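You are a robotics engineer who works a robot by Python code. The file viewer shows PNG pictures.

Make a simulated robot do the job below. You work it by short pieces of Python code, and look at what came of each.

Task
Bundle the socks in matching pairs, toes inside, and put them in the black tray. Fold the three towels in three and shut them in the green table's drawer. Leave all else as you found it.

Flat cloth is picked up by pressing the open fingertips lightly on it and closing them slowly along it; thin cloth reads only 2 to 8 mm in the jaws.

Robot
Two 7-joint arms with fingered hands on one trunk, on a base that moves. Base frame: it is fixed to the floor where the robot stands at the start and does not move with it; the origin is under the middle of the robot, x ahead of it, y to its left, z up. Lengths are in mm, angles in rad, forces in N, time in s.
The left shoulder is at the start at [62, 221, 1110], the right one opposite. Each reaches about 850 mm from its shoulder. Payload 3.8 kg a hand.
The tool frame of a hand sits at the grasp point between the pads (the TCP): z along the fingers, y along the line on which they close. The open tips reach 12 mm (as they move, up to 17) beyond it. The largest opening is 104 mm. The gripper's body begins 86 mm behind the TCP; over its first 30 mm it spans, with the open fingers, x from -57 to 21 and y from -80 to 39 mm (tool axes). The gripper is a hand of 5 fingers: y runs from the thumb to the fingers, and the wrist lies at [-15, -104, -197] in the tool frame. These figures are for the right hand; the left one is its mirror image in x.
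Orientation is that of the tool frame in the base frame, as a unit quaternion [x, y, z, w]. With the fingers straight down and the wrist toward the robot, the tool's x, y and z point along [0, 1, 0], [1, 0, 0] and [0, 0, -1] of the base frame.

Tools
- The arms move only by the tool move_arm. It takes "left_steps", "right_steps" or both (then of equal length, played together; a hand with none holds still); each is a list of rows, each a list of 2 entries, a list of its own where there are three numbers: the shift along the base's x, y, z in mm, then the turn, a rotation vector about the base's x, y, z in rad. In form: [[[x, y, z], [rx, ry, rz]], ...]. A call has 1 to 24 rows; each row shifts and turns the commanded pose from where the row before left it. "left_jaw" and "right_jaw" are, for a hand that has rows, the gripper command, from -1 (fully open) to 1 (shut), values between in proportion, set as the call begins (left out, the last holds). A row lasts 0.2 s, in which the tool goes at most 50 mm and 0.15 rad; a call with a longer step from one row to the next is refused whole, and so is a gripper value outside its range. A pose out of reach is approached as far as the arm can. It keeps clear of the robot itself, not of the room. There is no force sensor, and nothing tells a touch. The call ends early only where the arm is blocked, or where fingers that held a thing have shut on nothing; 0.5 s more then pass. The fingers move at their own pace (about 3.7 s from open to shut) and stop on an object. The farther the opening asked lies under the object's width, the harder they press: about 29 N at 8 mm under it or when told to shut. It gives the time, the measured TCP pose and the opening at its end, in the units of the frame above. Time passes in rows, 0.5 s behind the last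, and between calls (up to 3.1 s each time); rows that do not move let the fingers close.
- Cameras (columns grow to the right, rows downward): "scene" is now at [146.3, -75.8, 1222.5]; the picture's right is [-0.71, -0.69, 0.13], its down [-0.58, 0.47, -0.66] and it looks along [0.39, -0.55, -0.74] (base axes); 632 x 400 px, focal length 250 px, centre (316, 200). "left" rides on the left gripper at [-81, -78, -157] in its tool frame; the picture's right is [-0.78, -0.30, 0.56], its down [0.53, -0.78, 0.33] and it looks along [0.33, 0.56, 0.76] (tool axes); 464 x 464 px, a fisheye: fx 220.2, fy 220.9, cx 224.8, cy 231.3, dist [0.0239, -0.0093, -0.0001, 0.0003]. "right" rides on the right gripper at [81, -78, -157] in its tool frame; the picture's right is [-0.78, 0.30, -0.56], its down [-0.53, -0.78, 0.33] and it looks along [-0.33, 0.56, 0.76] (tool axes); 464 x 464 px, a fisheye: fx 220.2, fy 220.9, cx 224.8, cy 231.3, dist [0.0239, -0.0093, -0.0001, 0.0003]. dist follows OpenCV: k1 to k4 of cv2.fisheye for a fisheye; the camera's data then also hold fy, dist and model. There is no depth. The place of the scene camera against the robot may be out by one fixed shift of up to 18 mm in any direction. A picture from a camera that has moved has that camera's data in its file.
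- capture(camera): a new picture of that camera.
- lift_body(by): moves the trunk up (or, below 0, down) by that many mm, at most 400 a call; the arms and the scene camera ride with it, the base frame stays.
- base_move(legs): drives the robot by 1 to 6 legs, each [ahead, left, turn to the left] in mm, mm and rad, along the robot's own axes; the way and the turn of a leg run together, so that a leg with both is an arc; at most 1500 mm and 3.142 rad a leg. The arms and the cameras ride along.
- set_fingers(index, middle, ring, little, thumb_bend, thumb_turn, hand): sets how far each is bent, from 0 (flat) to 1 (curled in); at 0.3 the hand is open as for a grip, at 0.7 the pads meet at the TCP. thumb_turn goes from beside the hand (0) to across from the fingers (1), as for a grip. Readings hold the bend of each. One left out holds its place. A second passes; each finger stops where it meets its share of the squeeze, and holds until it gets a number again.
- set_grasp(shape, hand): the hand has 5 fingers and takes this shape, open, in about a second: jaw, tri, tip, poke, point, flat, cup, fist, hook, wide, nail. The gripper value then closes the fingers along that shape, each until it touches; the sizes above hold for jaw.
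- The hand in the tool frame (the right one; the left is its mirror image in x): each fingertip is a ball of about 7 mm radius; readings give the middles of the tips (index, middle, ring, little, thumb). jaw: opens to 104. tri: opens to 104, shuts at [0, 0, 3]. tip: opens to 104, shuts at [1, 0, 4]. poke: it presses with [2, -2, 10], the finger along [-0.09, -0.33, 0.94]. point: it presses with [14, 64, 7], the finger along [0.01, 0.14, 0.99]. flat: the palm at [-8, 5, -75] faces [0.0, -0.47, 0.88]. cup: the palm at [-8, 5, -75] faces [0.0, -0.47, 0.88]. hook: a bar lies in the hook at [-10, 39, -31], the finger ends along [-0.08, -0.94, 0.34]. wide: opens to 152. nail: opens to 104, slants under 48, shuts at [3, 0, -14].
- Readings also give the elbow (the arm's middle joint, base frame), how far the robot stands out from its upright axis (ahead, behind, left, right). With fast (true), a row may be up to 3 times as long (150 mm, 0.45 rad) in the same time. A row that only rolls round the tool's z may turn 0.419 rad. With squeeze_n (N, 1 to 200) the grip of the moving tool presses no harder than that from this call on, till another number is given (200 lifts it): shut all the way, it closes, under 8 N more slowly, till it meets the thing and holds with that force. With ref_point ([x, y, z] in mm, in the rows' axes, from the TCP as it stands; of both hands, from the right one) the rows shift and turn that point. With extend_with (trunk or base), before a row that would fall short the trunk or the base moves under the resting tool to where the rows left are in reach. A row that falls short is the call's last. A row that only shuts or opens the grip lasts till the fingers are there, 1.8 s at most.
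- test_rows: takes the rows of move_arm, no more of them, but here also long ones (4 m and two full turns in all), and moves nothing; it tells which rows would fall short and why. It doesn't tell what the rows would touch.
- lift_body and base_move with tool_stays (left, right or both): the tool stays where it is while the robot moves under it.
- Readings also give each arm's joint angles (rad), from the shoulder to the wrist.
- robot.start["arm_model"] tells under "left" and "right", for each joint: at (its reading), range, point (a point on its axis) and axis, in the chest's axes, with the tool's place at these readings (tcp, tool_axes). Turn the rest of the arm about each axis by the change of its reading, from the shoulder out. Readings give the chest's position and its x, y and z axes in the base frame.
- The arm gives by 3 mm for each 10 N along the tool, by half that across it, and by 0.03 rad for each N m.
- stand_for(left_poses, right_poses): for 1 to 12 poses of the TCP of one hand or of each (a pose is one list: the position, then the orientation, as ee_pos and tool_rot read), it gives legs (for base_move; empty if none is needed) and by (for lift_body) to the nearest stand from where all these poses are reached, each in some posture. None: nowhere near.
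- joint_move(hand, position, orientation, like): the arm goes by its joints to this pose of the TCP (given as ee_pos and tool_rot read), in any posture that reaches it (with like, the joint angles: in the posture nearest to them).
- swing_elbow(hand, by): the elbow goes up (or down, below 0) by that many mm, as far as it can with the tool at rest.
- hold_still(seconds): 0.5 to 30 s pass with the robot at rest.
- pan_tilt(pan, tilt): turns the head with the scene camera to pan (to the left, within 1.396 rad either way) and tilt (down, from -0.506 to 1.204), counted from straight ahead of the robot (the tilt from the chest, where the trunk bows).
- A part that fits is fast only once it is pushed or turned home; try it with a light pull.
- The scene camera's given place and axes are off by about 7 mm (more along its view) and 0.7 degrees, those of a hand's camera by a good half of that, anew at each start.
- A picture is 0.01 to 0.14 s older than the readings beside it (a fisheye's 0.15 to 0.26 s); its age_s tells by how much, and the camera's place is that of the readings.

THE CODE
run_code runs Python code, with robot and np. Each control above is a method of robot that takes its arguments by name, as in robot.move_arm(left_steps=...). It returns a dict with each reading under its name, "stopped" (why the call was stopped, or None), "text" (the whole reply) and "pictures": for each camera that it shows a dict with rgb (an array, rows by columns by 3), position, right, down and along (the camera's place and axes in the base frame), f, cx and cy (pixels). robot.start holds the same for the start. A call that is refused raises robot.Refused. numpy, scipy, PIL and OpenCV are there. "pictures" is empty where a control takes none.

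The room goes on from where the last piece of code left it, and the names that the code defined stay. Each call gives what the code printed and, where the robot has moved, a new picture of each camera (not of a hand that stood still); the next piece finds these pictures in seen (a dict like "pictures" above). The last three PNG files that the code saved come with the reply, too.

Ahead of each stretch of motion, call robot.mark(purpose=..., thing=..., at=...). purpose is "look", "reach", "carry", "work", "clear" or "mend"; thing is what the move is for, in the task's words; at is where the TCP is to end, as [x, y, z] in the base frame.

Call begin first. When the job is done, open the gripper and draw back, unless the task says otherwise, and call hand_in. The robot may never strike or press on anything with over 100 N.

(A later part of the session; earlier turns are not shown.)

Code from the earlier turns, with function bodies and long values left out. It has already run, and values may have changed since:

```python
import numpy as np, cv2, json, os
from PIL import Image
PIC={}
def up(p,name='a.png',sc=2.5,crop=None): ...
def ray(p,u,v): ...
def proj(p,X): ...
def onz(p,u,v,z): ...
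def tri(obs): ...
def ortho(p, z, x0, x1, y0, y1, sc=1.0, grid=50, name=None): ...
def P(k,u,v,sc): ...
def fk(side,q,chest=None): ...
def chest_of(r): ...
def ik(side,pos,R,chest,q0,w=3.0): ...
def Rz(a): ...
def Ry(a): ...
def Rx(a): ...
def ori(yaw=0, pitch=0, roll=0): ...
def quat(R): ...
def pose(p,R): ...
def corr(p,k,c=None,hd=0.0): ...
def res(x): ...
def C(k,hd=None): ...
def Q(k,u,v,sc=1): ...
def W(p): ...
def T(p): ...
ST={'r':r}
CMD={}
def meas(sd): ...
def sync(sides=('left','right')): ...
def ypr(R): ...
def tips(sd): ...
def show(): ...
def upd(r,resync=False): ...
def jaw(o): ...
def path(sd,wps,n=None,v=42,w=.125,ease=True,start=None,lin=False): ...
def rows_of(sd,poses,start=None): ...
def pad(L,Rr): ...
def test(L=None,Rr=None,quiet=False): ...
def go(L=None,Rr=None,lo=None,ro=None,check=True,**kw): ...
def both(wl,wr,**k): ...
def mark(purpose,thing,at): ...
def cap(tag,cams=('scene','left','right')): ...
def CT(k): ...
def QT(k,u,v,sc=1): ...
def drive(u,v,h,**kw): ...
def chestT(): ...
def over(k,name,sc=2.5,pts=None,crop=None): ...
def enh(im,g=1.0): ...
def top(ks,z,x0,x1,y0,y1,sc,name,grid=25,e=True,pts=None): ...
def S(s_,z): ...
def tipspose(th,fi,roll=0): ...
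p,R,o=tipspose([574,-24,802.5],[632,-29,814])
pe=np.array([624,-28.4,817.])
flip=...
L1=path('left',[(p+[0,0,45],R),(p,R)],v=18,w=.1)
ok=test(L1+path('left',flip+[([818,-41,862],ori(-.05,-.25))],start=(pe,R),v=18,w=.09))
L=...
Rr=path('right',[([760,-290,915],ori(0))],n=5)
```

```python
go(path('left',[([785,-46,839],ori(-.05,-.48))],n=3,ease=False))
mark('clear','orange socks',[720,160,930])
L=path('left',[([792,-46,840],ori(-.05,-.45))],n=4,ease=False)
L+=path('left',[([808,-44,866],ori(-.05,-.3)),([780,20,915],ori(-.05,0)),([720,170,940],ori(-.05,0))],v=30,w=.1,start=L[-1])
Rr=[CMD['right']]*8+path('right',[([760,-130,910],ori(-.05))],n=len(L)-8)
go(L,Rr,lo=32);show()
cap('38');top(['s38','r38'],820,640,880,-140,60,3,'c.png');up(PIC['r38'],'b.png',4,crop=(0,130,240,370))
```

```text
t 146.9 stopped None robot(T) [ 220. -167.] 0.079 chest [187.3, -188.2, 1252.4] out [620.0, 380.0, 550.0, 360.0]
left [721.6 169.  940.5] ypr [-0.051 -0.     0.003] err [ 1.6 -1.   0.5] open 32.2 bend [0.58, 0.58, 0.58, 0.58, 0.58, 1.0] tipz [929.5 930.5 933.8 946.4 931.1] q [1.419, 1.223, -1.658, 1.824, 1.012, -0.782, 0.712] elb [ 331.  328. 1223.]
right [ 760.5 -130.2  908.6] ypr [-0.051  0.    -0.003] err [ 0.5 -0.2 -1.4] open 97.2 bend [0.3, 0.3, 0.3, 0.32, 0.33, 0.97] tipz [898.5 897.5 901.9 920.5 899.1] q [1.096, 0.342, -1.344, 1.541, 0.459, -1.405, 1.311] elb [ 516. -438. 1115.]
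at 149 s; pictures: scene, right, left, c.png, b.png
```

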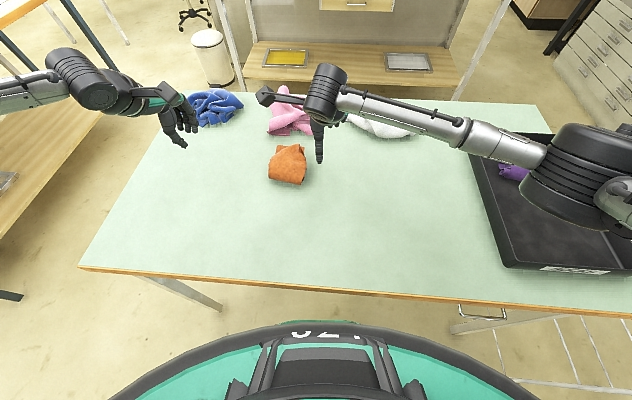

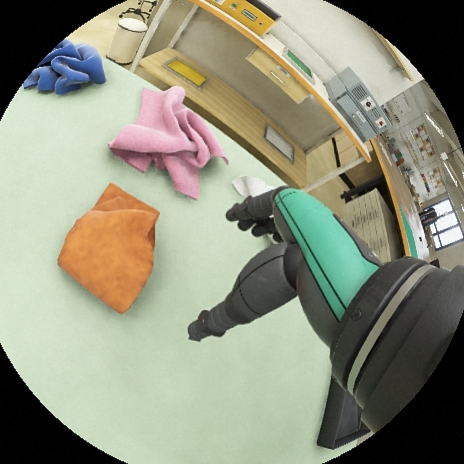

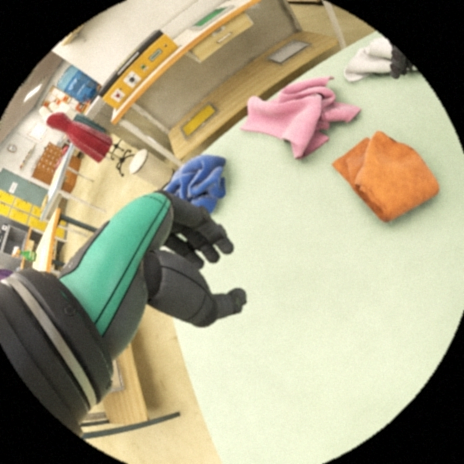

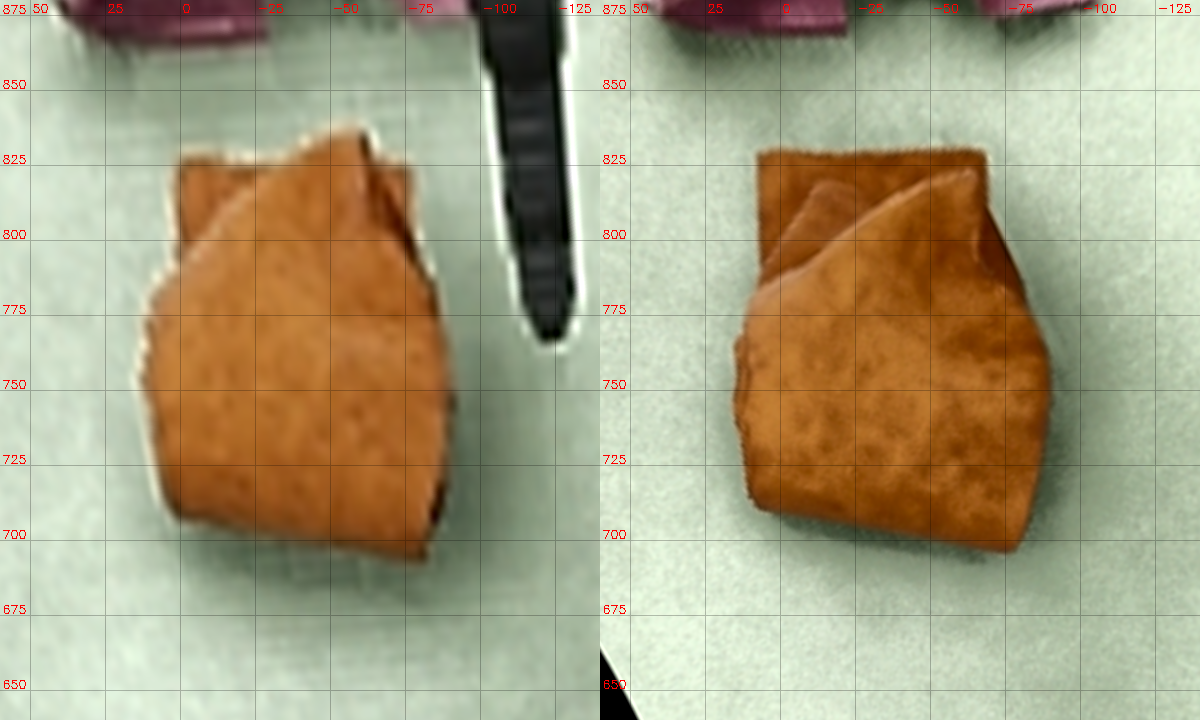

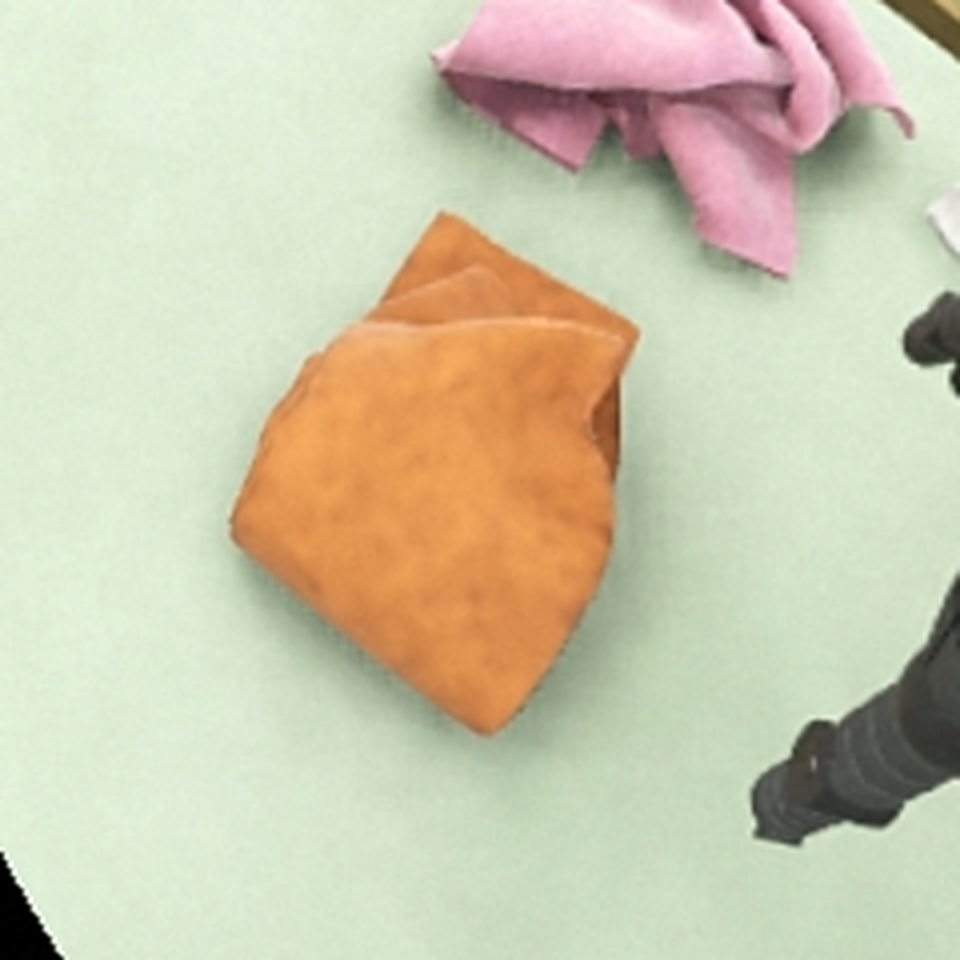

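```python
p,R,o=tipspose([697,-24,801.5],[816,-26,803.5])
mark('reach','orange sock bundle',p)
Rr=path('right',[(p+[0,-10,65],R),(p+[0,0,30],R),(p,R)],v=22)
go(Rr=Rr,ro=104);show()
cap('39',('right',));over('r39','a.png',3,crop=(90,150,360,420))
go(Rr=[(p,R)]*12,ro=38)
mark('carry','orange sock bundle',[640,-640,820])
go(Rr=path('right',[(p+[0,-5,50],R),(p+[-10,-70,105],R)],v=25));show()
cap('40');over('r40','b.png',3,crop=(90,150,360,420));up(PIC['l40'],'c.png',5,crop=(300,40,464,220))
```

```text
t 152.0 stopped None robot(T) [ 220. -167.] 0.079 chest [186.7, -188.1, 1251.8] out [620.0, 380.0, 550.0, 340.0]
left [721.3 168.9 941. ] ypr [-0.051 -0.     0.003] err [ 1.3 -1.1  1. ] open 32.2 bend [0.58, 0.58, 0.58, 0.58, 0.58, 1.0] tipz [930.  931.  934.3 946.9 931.6] q [1.421, 1.223, -1.658, 1.826, 1.014, -0.785, 0.712] elb [ 332.  328. 1222.]
right [756.4 -24.8 813. ] ypr [-0.019  0.02  -0.002] err [-0.   0.2  0. ] open 97.2 bend [0.3, 0.3, 0.3, 0.32, 0.33, 0.97] tipz [804.  803.1 807.4 826.  802.8] q [1.072, -0.063, -1.541, 0.991, 0.387, -1.157, 1.429] elb [ 504. -319. 1100.]
t 158.9 stopped None robot(T) [ 220. -167.] 0.081 chest [187.2, -188.1, 1251.4] out [590.0, 380.0, 550.0, 340.0]
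left [721.  168.7 940.7] ypr [-0.051 -0.     0.003] err [ 1.  -1.3  0.7] open 32.2 bend [0.58, 0.58, 0.58, 0.58, 0.58, 1.0] tipz [929.7 930.7 934.  946.6 931.3] q [1.421, 1.225, -1.656, 1.827, 1.014, -0.785, 0.712] elb [ 331.  329. 1222.]
right [746.4 -96.1 916.5] ypr [-0.019  0.018 -0.   ] err [-0.  -1.1 -1.5] open 22.1 bend [0.63, 0.62, 0.66, 0.66, 0.61, 1.0] tipz [905.6 905.9 907.9 921.8 905.7] q [1.169, 0.279, -1.435, 1.539, 0.487, -1.414, 1.384] elb [ 526. -419. 1128.]
at 159 s; pictures: scene, right, a.png, b.png, c.png
```

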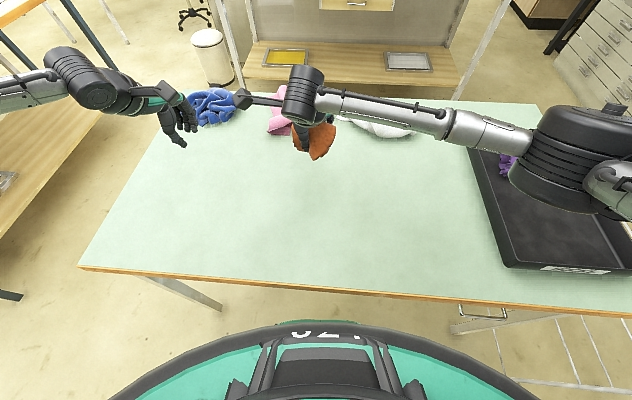

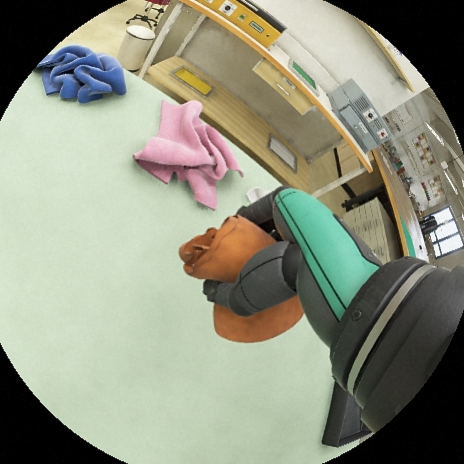

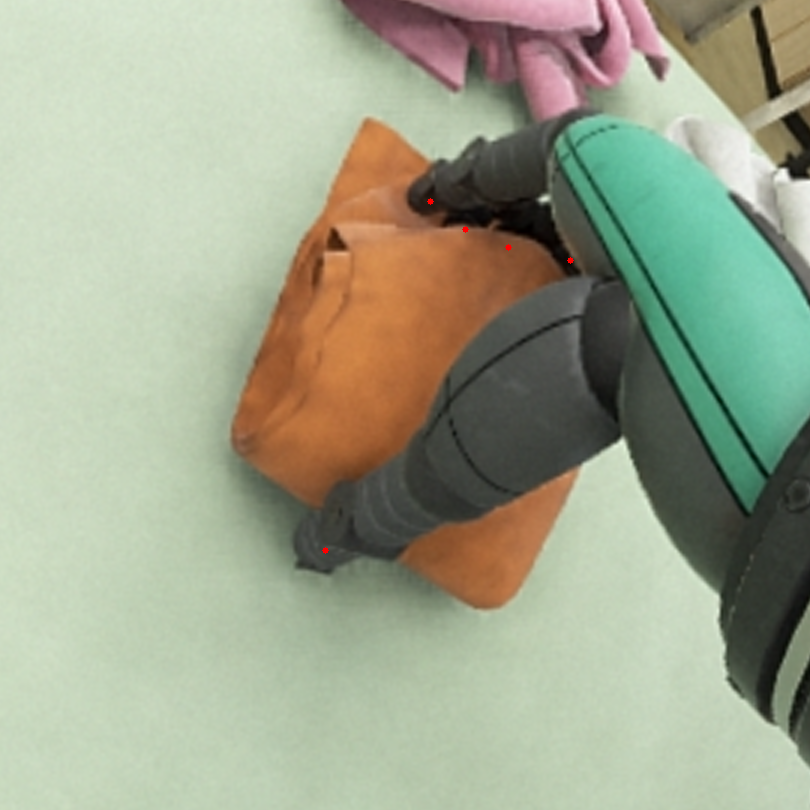

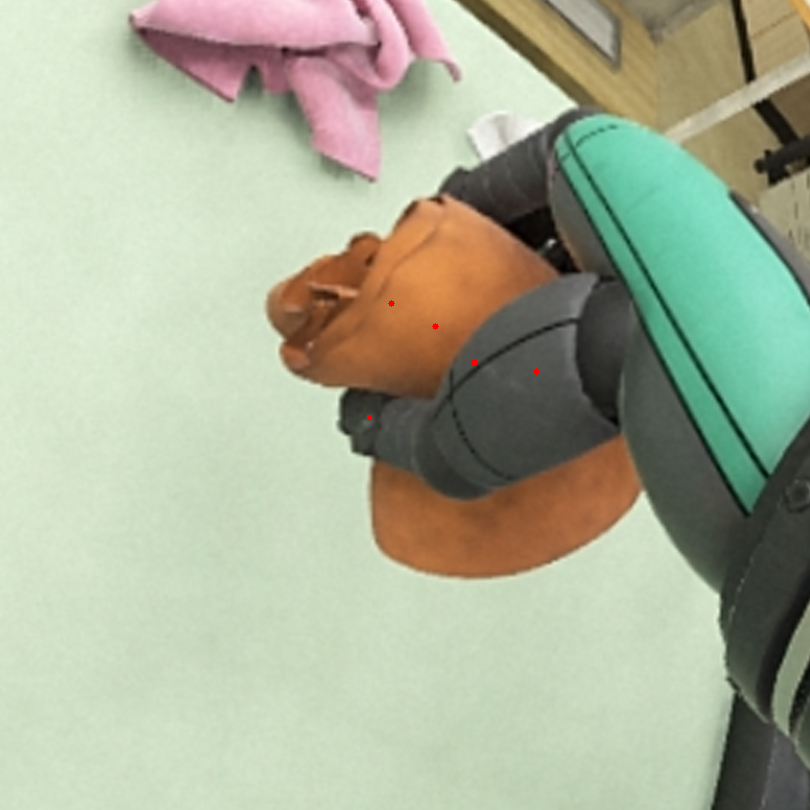

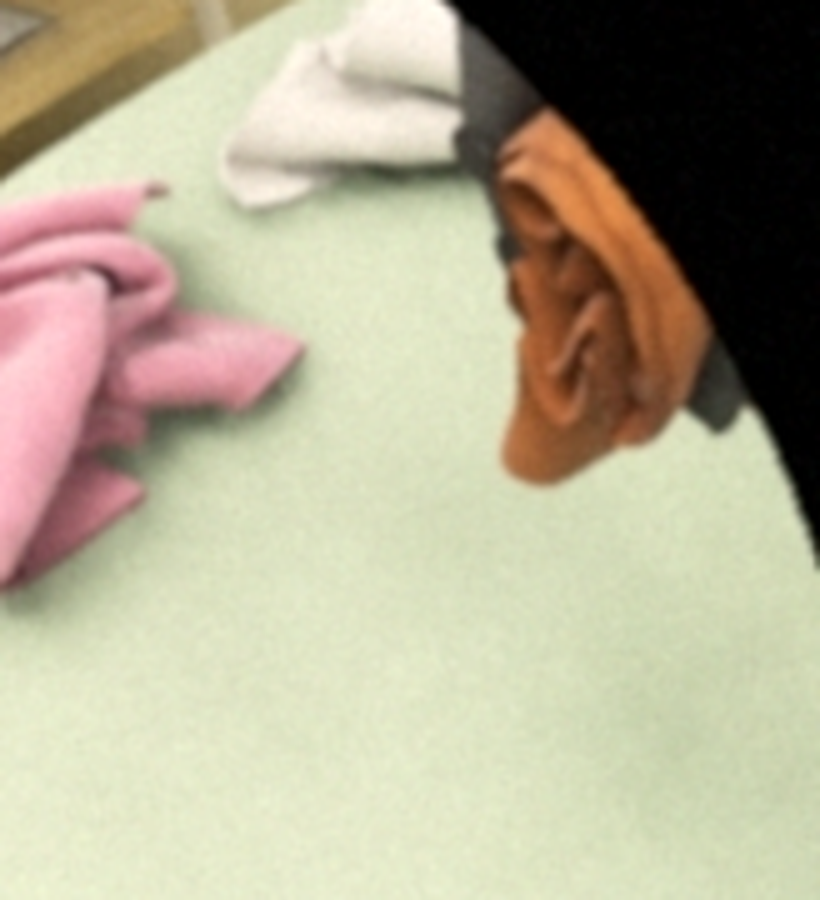

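```python
q=np.array([638,-645,821.])
Rr=path('right',[(q+[10,90,98],R),(q+[0,0,50],R),(q,R)],v=38)
go(Rr=Rr);show()
mark('clear','orange sock bundle',q+[0,0,100])
Rr=[(q,R)]*10+path('right',[(q+[0,0,100],R)],v=22)
go(Rr=Rr,ro=88);show()
cap('41');over('r41','b.png',3,crop=(70,100,340,420));up(PIC['s41'],'c.png',5,crop=(450,110,632,280))
```

```text
t 163.3 stopped None robot(T) [ 220. -167.] 0.079 chest [186.8, -187.9, 1251.9] out [590.0, 380.0, 550.0, 570.0]
left [720.8 168.7 940.8] ypr [-0.051 -0.     0.003] err [ 0.8 -1.3  0.8] open 32.2 bend [0.58, 0.58, 0.58, 0.58, 0.58, 1.0] tipz [929.8 930.8 934.1 946.7 931.4] q [1.421, 1.223, -1.658, 1.826, 1.012, -0.785, 0.714] elb [ 331.  328. 1223.]
right [ 637.6 -645.1  819.6] ypr [-0.017  0.014  0.004] err [-0.4 -0.1 -1.4] open 22.1 bend [0.63, 0.62, 0.66, 0.66, 0.61, 1.0] tipz [808.7 809.1 810.9 824.6 808.9] q [0.873, 1.632, -1.581, 1.724, 0.826, -0.213, 0.824] elb [ 292. -678. 1242.]
t 167.6 stopped None robot(T) [ 220. -167.] 0.081 chest [187.1, -188.3, 1252.2] out [590.0, 380.0, 550.0, 570.0]
left [721.  168.7 940.6] ypr [-0.051 -0.     0.003] err [ 1.  -1.3  0.6] open 32.2 bend [0.58, 0.58, 0.58, 0.58, 0.58, 1.0] tipz [929.6 930.6 933.9 946.5 931.2] q [1.419, 1.223, -1.658, 1.826, 1.012, -0.784, 0.714] elb [ 331.  328. 1223.]
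right [ 637.7 -645.3  919.5] ypr [-0.017  0.014  0.001] err [-0.3 -0.3 -1.5] open 87.1 bend [0.36, 0.36, 0.36, 0.39, 0.37, 0.98] tipz [909.7 909.1 913.3 928.3 908.4] q [0.932, 1.838, -1.419, 1.916, 1.264, -0.393, 0.426] elb [ 248. -678. 1285.]
at 168 s; pictures: scene, right, b.png, c.png
```

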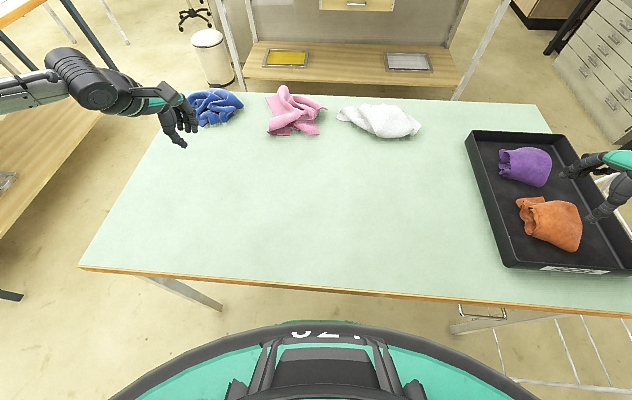

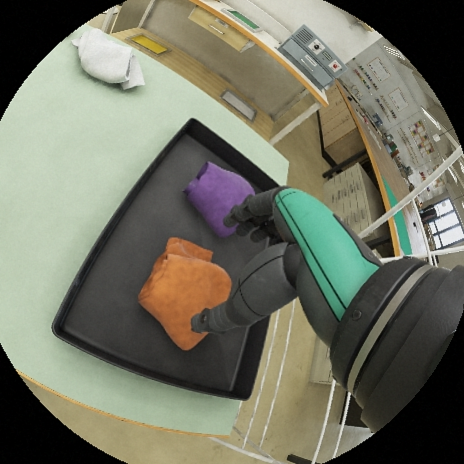

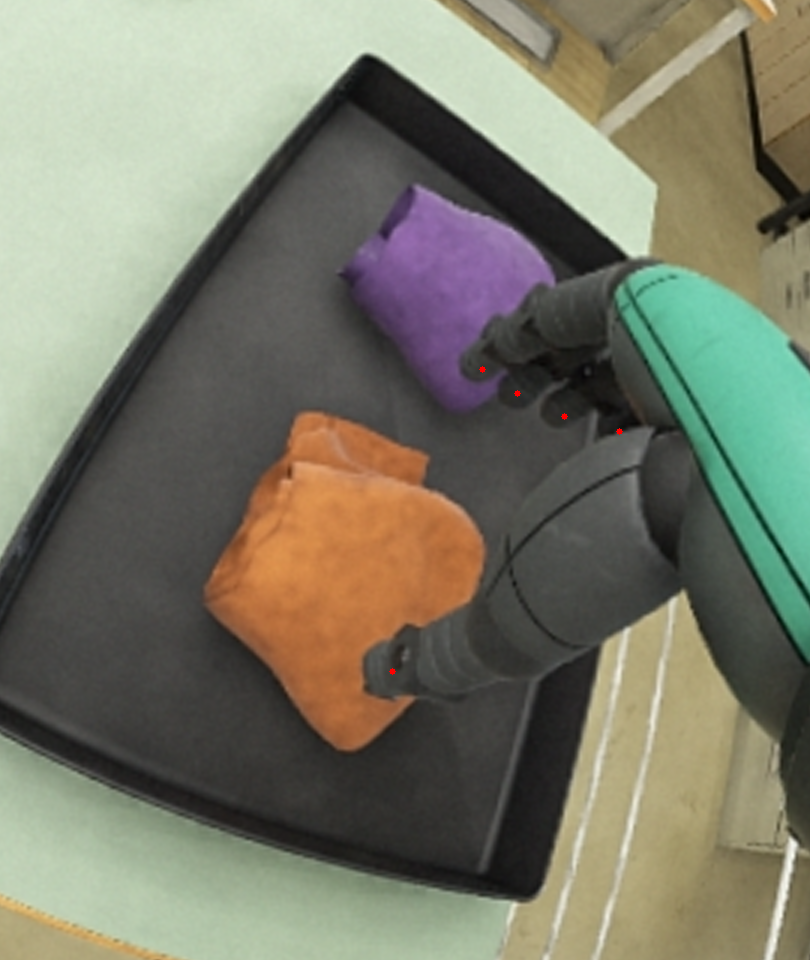

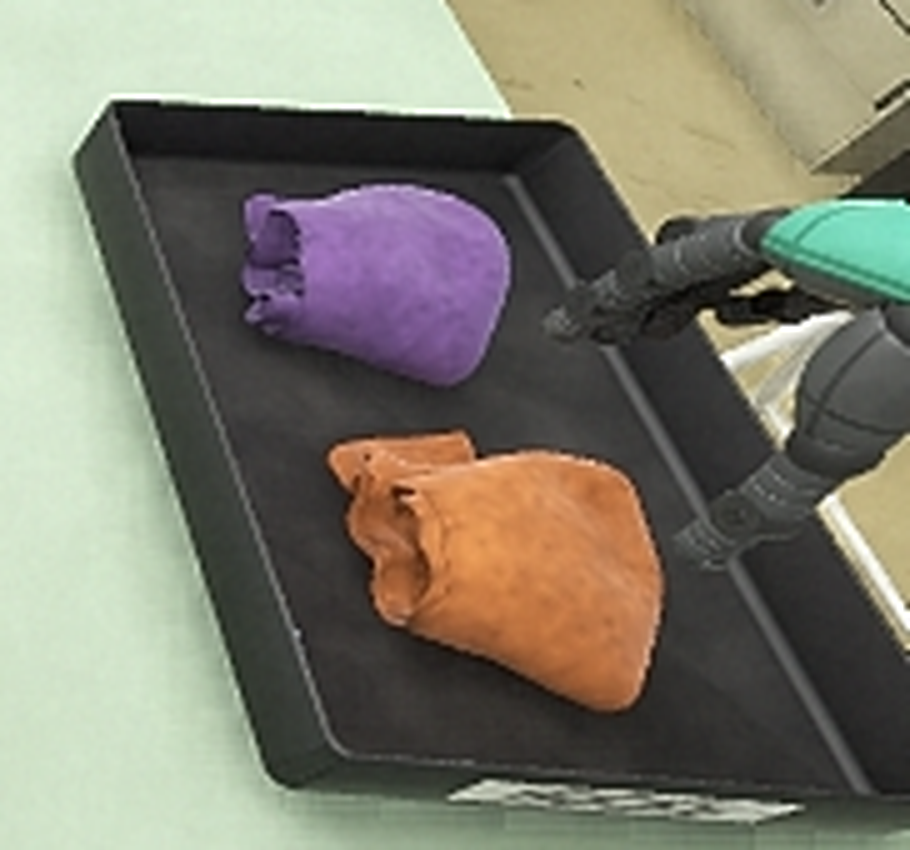

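```python
def view(k,X,size=300,px=520,e=False,pts=None):
    """virtual pinhole view of picture k centred on the table-frame point X, upright"""
    c=CT(k);a=np.array(X,float)-c['position'];dist=np.linalg.norm(a);a/=dist
    upv=np.array([0,0,1.]) if abs(a[2])<.9 else np.array([1.,0,0])
    rt=np.cross(a,upv);rt/=np.linalg.norm(rt);dn=np.cross(a,rt);f=px*dist/size
    uu,vv=np.meshgrid(np.arange(px)-px/2+.5,np.arange(px)-px/2+.5)
    D=a+uu[...,None]/f*rt+vv[...,None]/f*dn
    uv=proj(c,c['position']+100*D.reshape(-1,3)).astype(np.float32)
    im=cv2.remap(np.ascontiguousarray(c['rgb']),uv[:,0].reshape(px,px),uv[:,1].reshape(px,px),cv2.INTER_CUBIC)
    if e: im=enh(im)
    cam={'position':c['position'],'right':rt,'down':dn,'along':a,'f':f,'cx':px/2-.5,'cy':px/2-.5}
    for p in (pts if pts is not None else []):
        u,v=proj(cam,p)[0]
        if abs(u)<1e4 and abs(v)<1e4: cv2.circle(im,(int(u),int(v)),3,(255,0,0),-1)
    cv2.putText(im,k,(5,18),0,.6,(255,0,0),2)
    return im,cam
VC=[]
def views(ks,X,name,size=300,px=520,cols=3,e=False,pts=None):
    global VC
    out=[view(k,X,size,px,e,pts) for k in ks];VC=[(c,px,cols) for _,c in out]
    ims=[i for i,_ in out]
    while len(ims)%cols: ims.append(np.zeros_like(ims[0]))
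    Image.fromarray(np.vstack([np.hstack(ims[i:i+cols]) for i in range(0,len(ims),cols)])).save(name)
    return VC
def VP(vc,x,y):
    _,px,cols=vc[0];i=int(y//px)*cols+int(x//px);return (vc[i][0],x%px,y%px)
VB=views(['r5','r7','r28','l38','r40','s41'],[980,260,830],'a.png')
VK=views(['r9','r20','r28','l37','l38','s41'],[970,-30,830],'b.png')
VW=views(['r10','r25','r26','r27','l37','s41'],[970,-290,830],'c.png',e=True)
```

```text
Traceback (most recent call last):
  File "code49", line 21, in views
    out=[view(k,X,size,px,e,pts) for k in ks];VC=[(c,px,cols) for _,c in out]
         ~~~~^^^^^^^^^^^^^^^^^^^
  File "code49", line 4, in view
    c=CT(k);a=np.array(X,float)-c['position'];dist=np.linalg.norm(a);a/=dist
  File "code10", line 87, in CT
    q=C(k)
  File "code9", line 3, in C
    p=PIC[k];return corr(p,k[0],hd=p.get('hd',0.0) if hd is None else hd)
      ~~~^^^
KeyError: 'r10'
at 168 s; pictures: a.png, b.png
```

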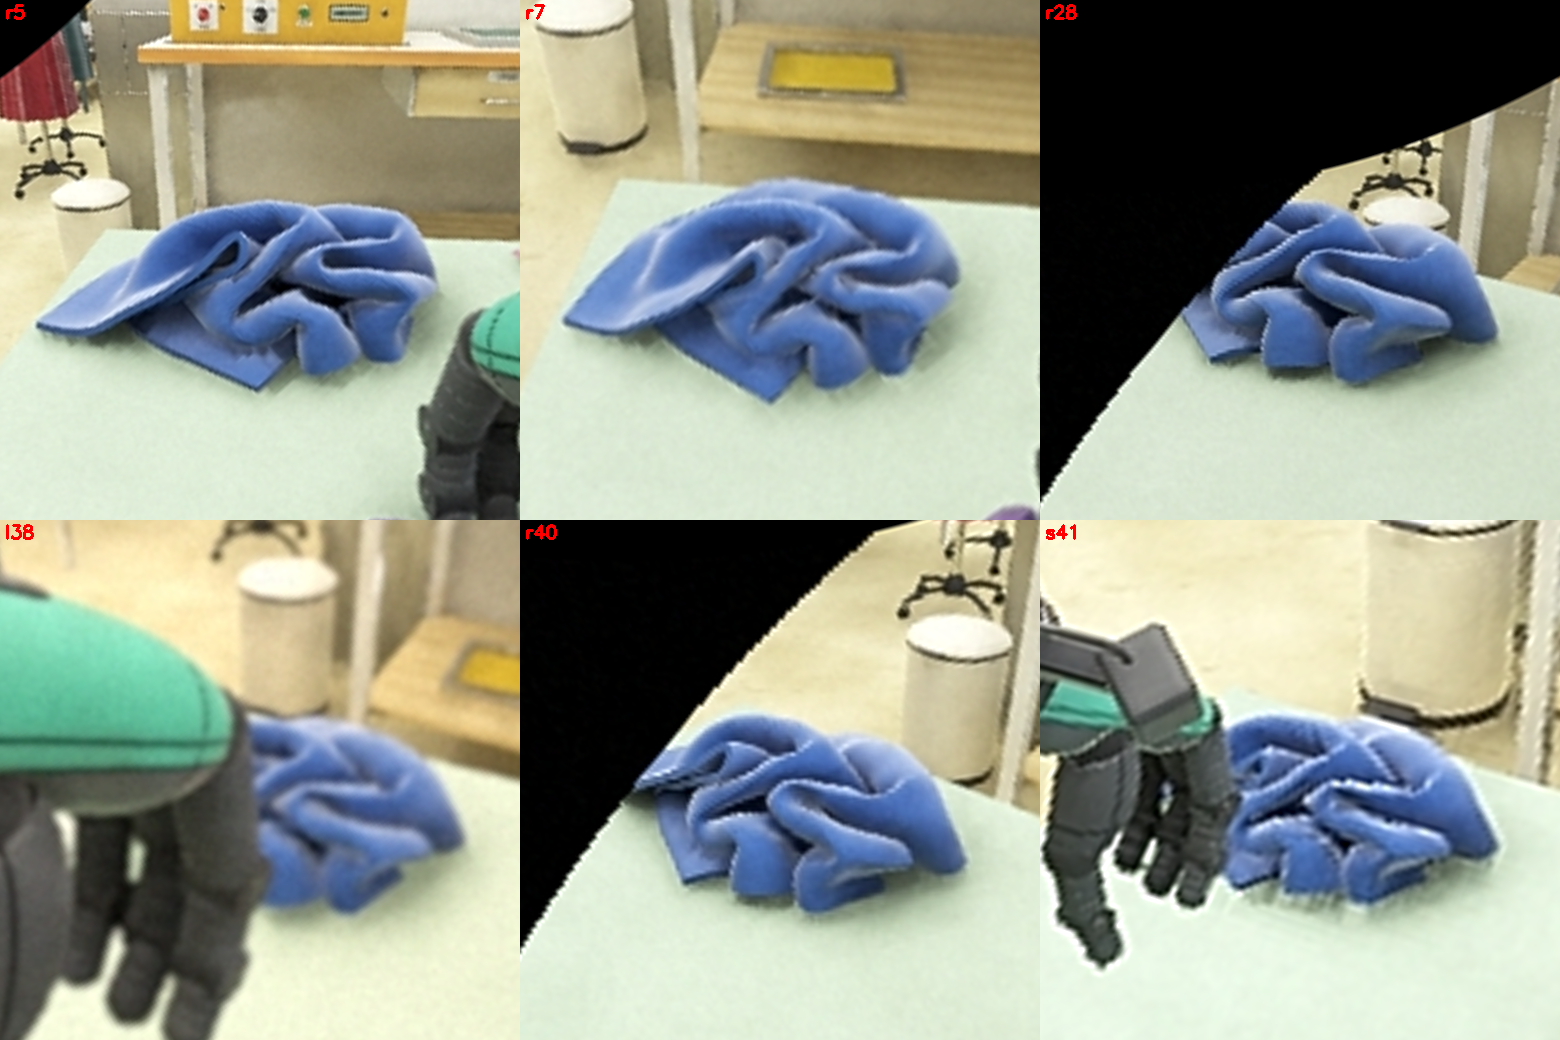

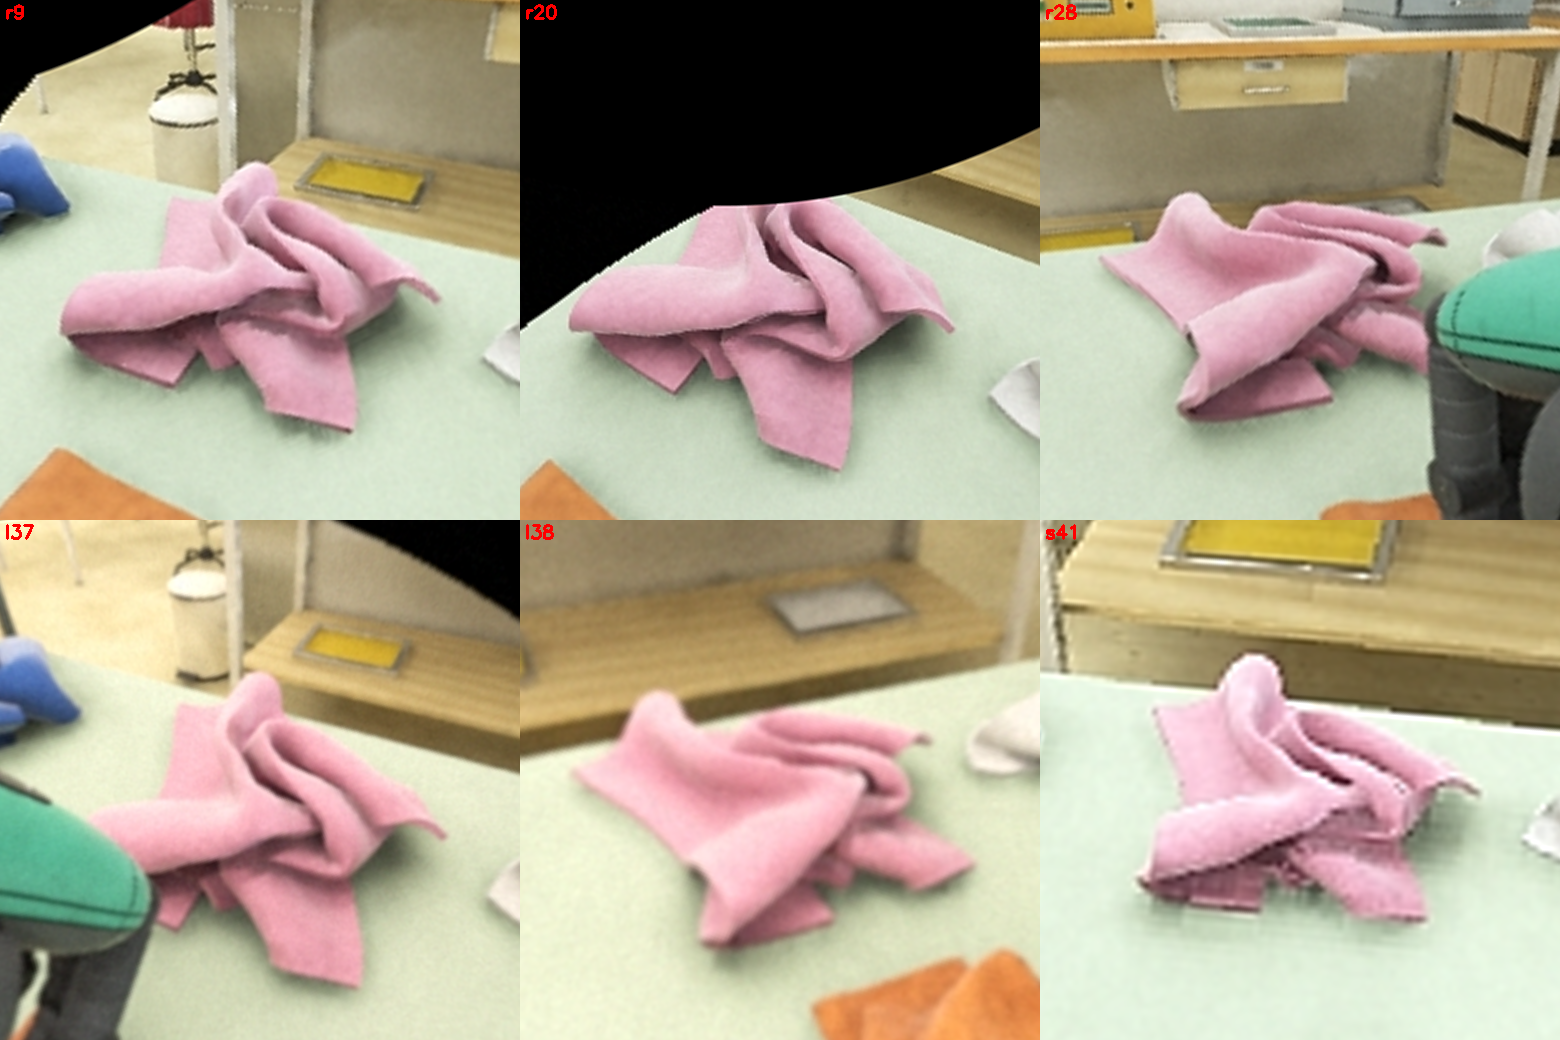

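```python
VW=views(['r11','r25','r26','r27','r41','s41'],[970,-290,830],'c.png',e=False)
print('pink A (far left)',tri([VP(VK,172,198),VP(VK,1101,257),VP(VK,179,705),VP(VK,573,772),VP(VK,1153,706)]))
print('pink B (near left)',tri([VP(VK,176,386),VP(VK,675,393),VP(VK,1333,400),VP(VK,178,930),VP(VK,834,919),VP(VK,1261,910)]))
print('pink C (near right)',tri([VP(VK,353,432),VP(VK,839,470),VP(VK,361,988),VP(VK,975,862),VP(VK,1427,920)]))
print('pink D (right)',tri([VP(VK,440,301),VP(VK,953,332),VP(VK,1447,244),VP(VK,445,838),VP(VK,931,742),VP(VK,1479,794)]))
print('pink fold',tri([VP(VK,61,332),VP(VK,571,328),VP(VK,1179,408),VP(VK,702,940),VP(VK,1139,882)]))
print('blue A (left)',tri([VP(VB,37,326),VP(VB,563,321)]))
print('blue B (near)',tri([VP(VB,260,390),VP(VB,773,403),VP(VB,1212,361),VP(VB,686,883)]))
```

```text
pink A (far left) (array([1053.8,   82.3,  806.4]), [1.9, 3.8, 4.7, 3.2, 3.1])
pink B (near left) (array([882. , -25.2, 803.4]), [1.1, 1.7, 3.6, 3.3, 1.4, 2.6])
pink C (near right) (array([ 888.7, -114.9,  808. ]), [0.7, 2.1, 3.2, 1.3, 1.3])
pink D (right) (array([ 977.9, -132.5,  825.3]), [1.2, 1.7, 3.4, 3.7, 2.0, 3.1])
pink fold (array([879.6,  43.4, 816.3]), [1.7, 3.0, 3.9, 1.9, 2.8])
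blue A (left) (array([944.3, 381.7, 802.6]), [0.5, 0.5])
blue B (near) (array([898.6, 254.7, 803.7]), [0.9, 0.3, 0.3, 1.1])
at 168 s; pictures: c.png
```

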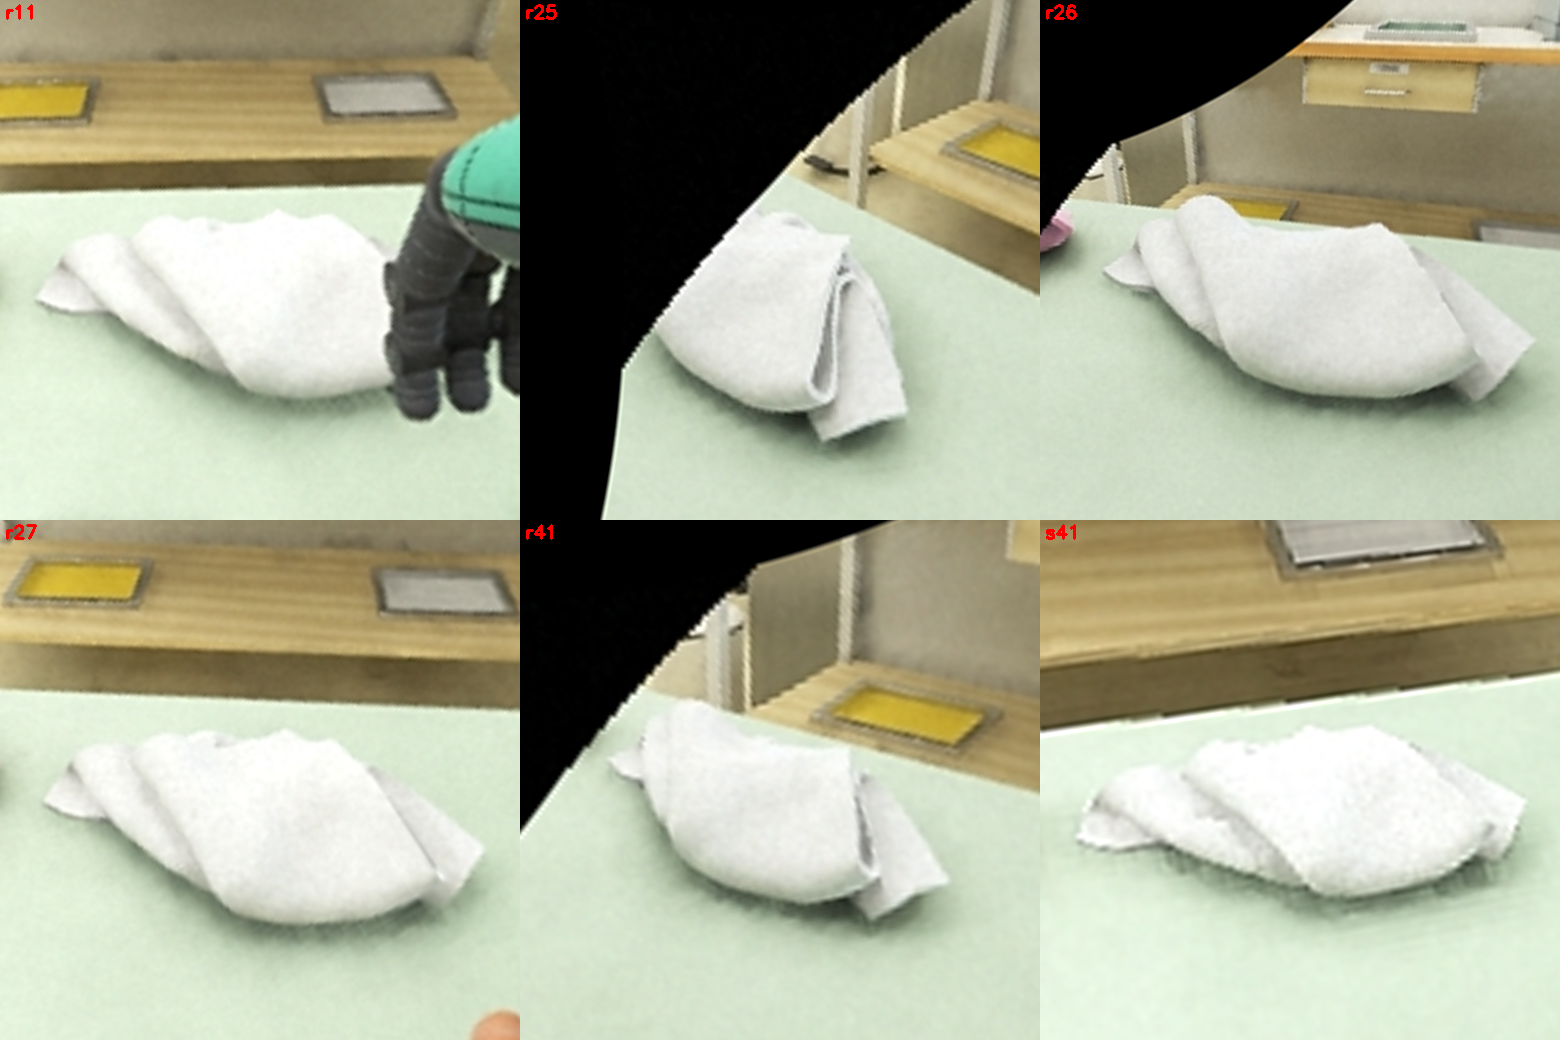

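```python
up(PIC['l18'],'a.png',4,crop=(340,80,464,360));up(PIC['l32'],'b.png',4,crop=(340,40,464,330));up(PIC['l11'],'c.png',4,crop=(340,120,464,400))
print(tri([QT('l28',890,62,2.5),QT('l18',430,113),QT('l32',402,67)]))
for a in [('s41',459,308),('s41',509,311),('s41',460,316),('s41',507,319)]: print(a,onz(*QT(*a),690).round(0))
```

```text
(array([ 343. , -285.1,  808.8]), [6.0, 4.3, 2.0])
('s41', 459, 308) [ 456. -480.  690.]
('s41', 509, 311) [ 459. -595.  690.]
('s41', 460, 316) [ 439. -479.  690.]
('s41', 507, 319) [ 441. -585.  690.]
at 168 s; pictures: a.png, b.png, c.png
```

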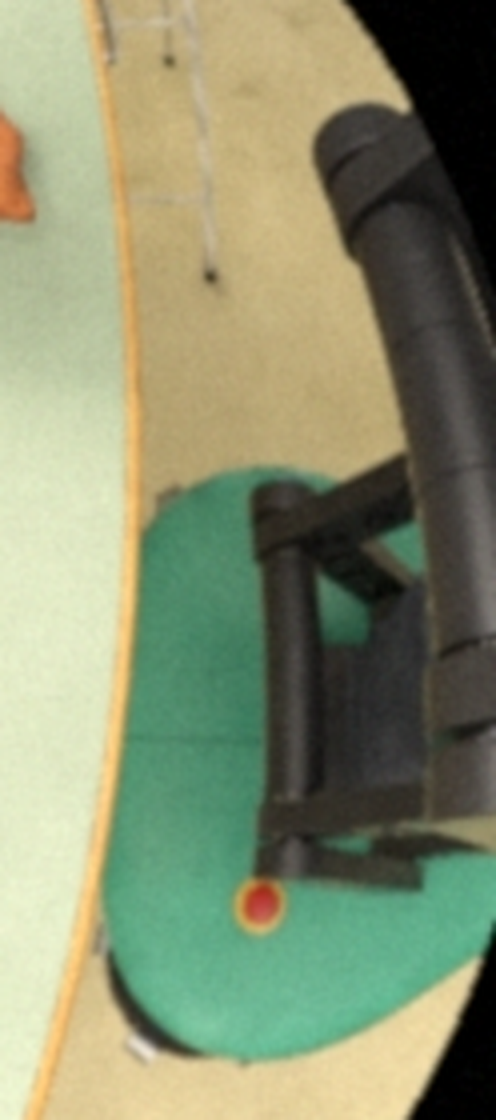

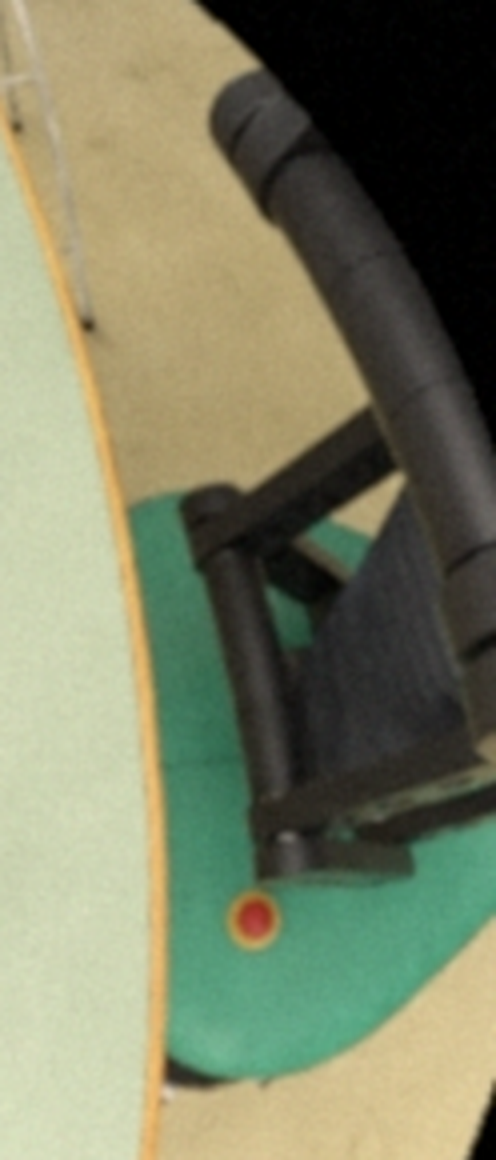

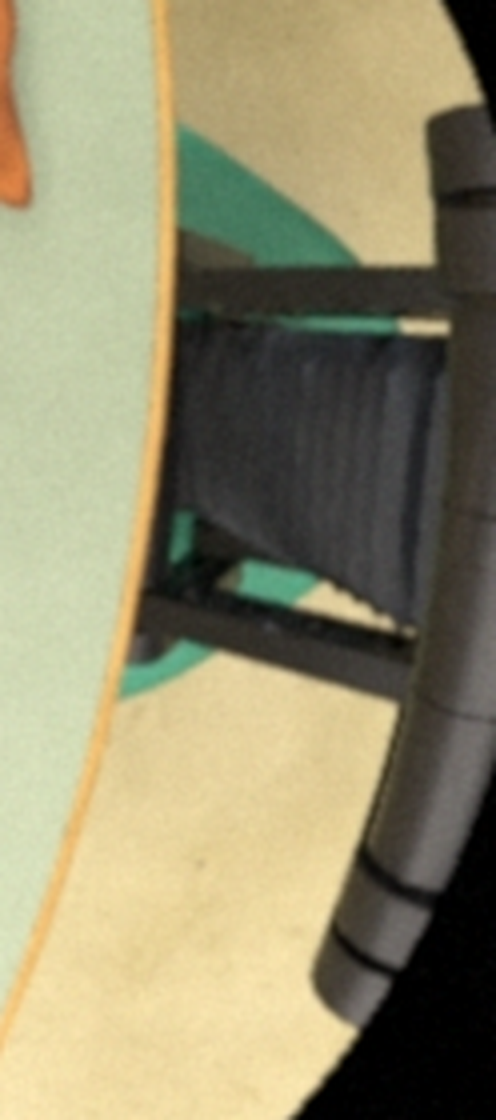

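```python
mark('reach','pink towel',[900,-105,850])
drive(275,-70,0.0);show()
cap('42',('scene',))
top(['s42'],806,820,1100,-180,120,3.5,'a.png',e=False)
```

```text
t 169.4 stopped None robot(T) [279. -79.] -0.003 chest [254.5, -102.8, 1252.1] out [590.0, 370.0, 550.0, 570.0]
left [805.  218.7 941.7] ypr [-0.129  0.002 -0.001] err [0. 0. 0.] open 32.2 bend [0.58, 0.58, 0.58, 0.58, 0.58, 1.0] tipz [930.7 931.7 934.9 947.5 932.3] q [1.419, 1.225, -1.656, 1.824, 1.018, -0.777, 0.71] elb [ 429.  410. 1223.]
right [ 657.9 -585.9  919.2] ypr [-0.096  0.014  0.004] err [0. 0. 0.] open 87.1 bend [0.36, 0.36, 0.36, 0.39, 0.37, 0.98] tipz [909.4 908.8 912.9 927.9 908.1] q [0.932, 1.838, -1.421, 1.916, 1.264, -0.393, 0.426] elb [ 267. -586. 1285.]
at 169 s; pictures: scene, right, left, a.png
```

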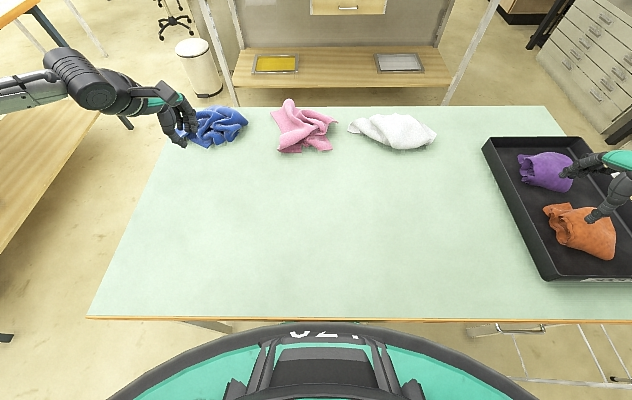

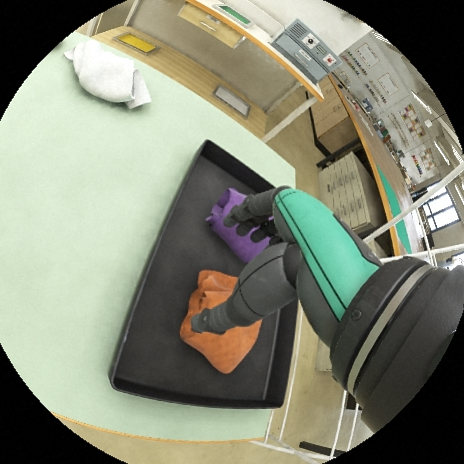

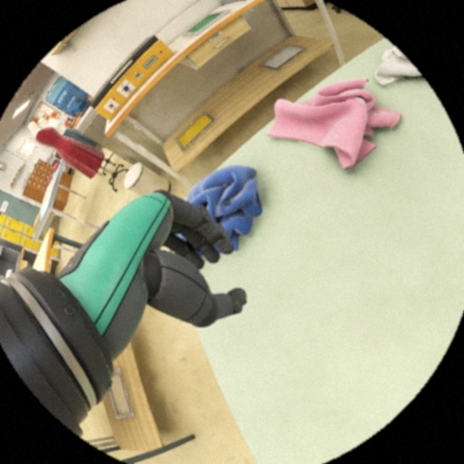

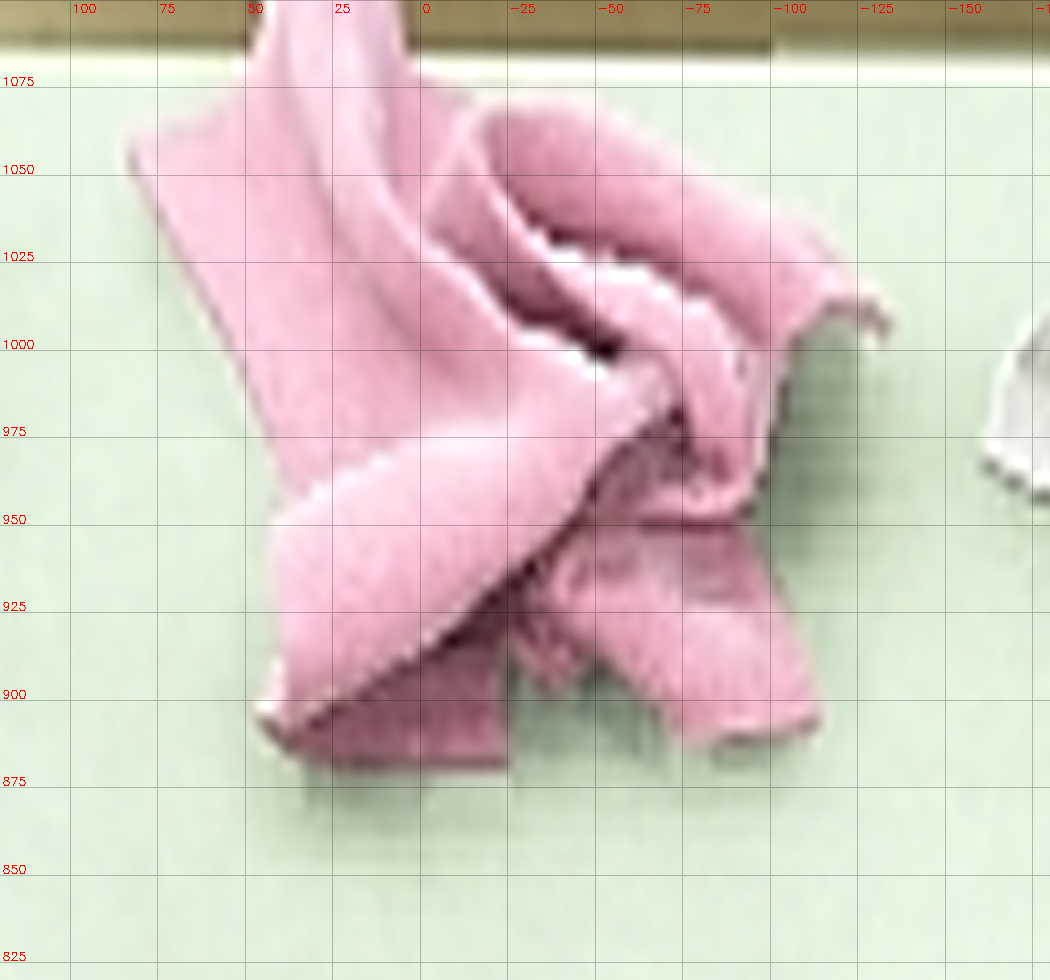

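```python
upd(robot.hold_still(seconds=0.5),True) if False else None
p,R,o=tipspose([881,-113,800],[914,-88,802]);print(p,ypr(R),o)
mark('reach','pink towel, corner',p)
Rr=path('right',[([790,-300,925],ori(.3)),(p+[-15,-25,70],R),(p+[0,0,28],R)],v=40)
go(Rr=Rr,ro=o);show()
cap('43');dn=[np.r_[t[:2],804] for t in tips('right')]
V=views(['r43','l43','s43'],[905,-90,810],'a.png',size=180,pts=dn)
```

```text
[ 897.36538452 -100.60198142  811.49592312] [0.64833199 0.04827109 0.        ] 27.448763552125413
t 173.1 stopped None robot(T) [279. -79.] -0.002 chest [255.4, -101.6, 1252.0] out [680.0, 370.0, 550.0, 360.0]
left [805.5 219.8 940.9] ypr [-0.129  0.002 -0.004] err [ 0.5  1.1 -0.8] open 32.2 bend [0.58, 0.58, 0.58, 0.58, 0.58, 1.0] tipz [930.  930.9 934.  946.6 931.5] q [1.419, 1.225, -1.656, 1.826, 1.018, -0.778, 0.71] elb [ 429.  410. 1223.]
right [897.3 -99.6 840.1] ypr [ 0.645  0.049 -0.002] err [-0.   1.   0.6] open 27.1 bend [0.59, 0.6, 0.59, 0.59, 0.59, 1.0] tipz [829.7 829.6 833.9 846.1 829.7] q [1.114, 0.33, -1.379, 1.037, 1.082, -0.654, 0.096] elb [ 556. -365. 1117.]
at 173 s; pictures: scene, right, a.png
```

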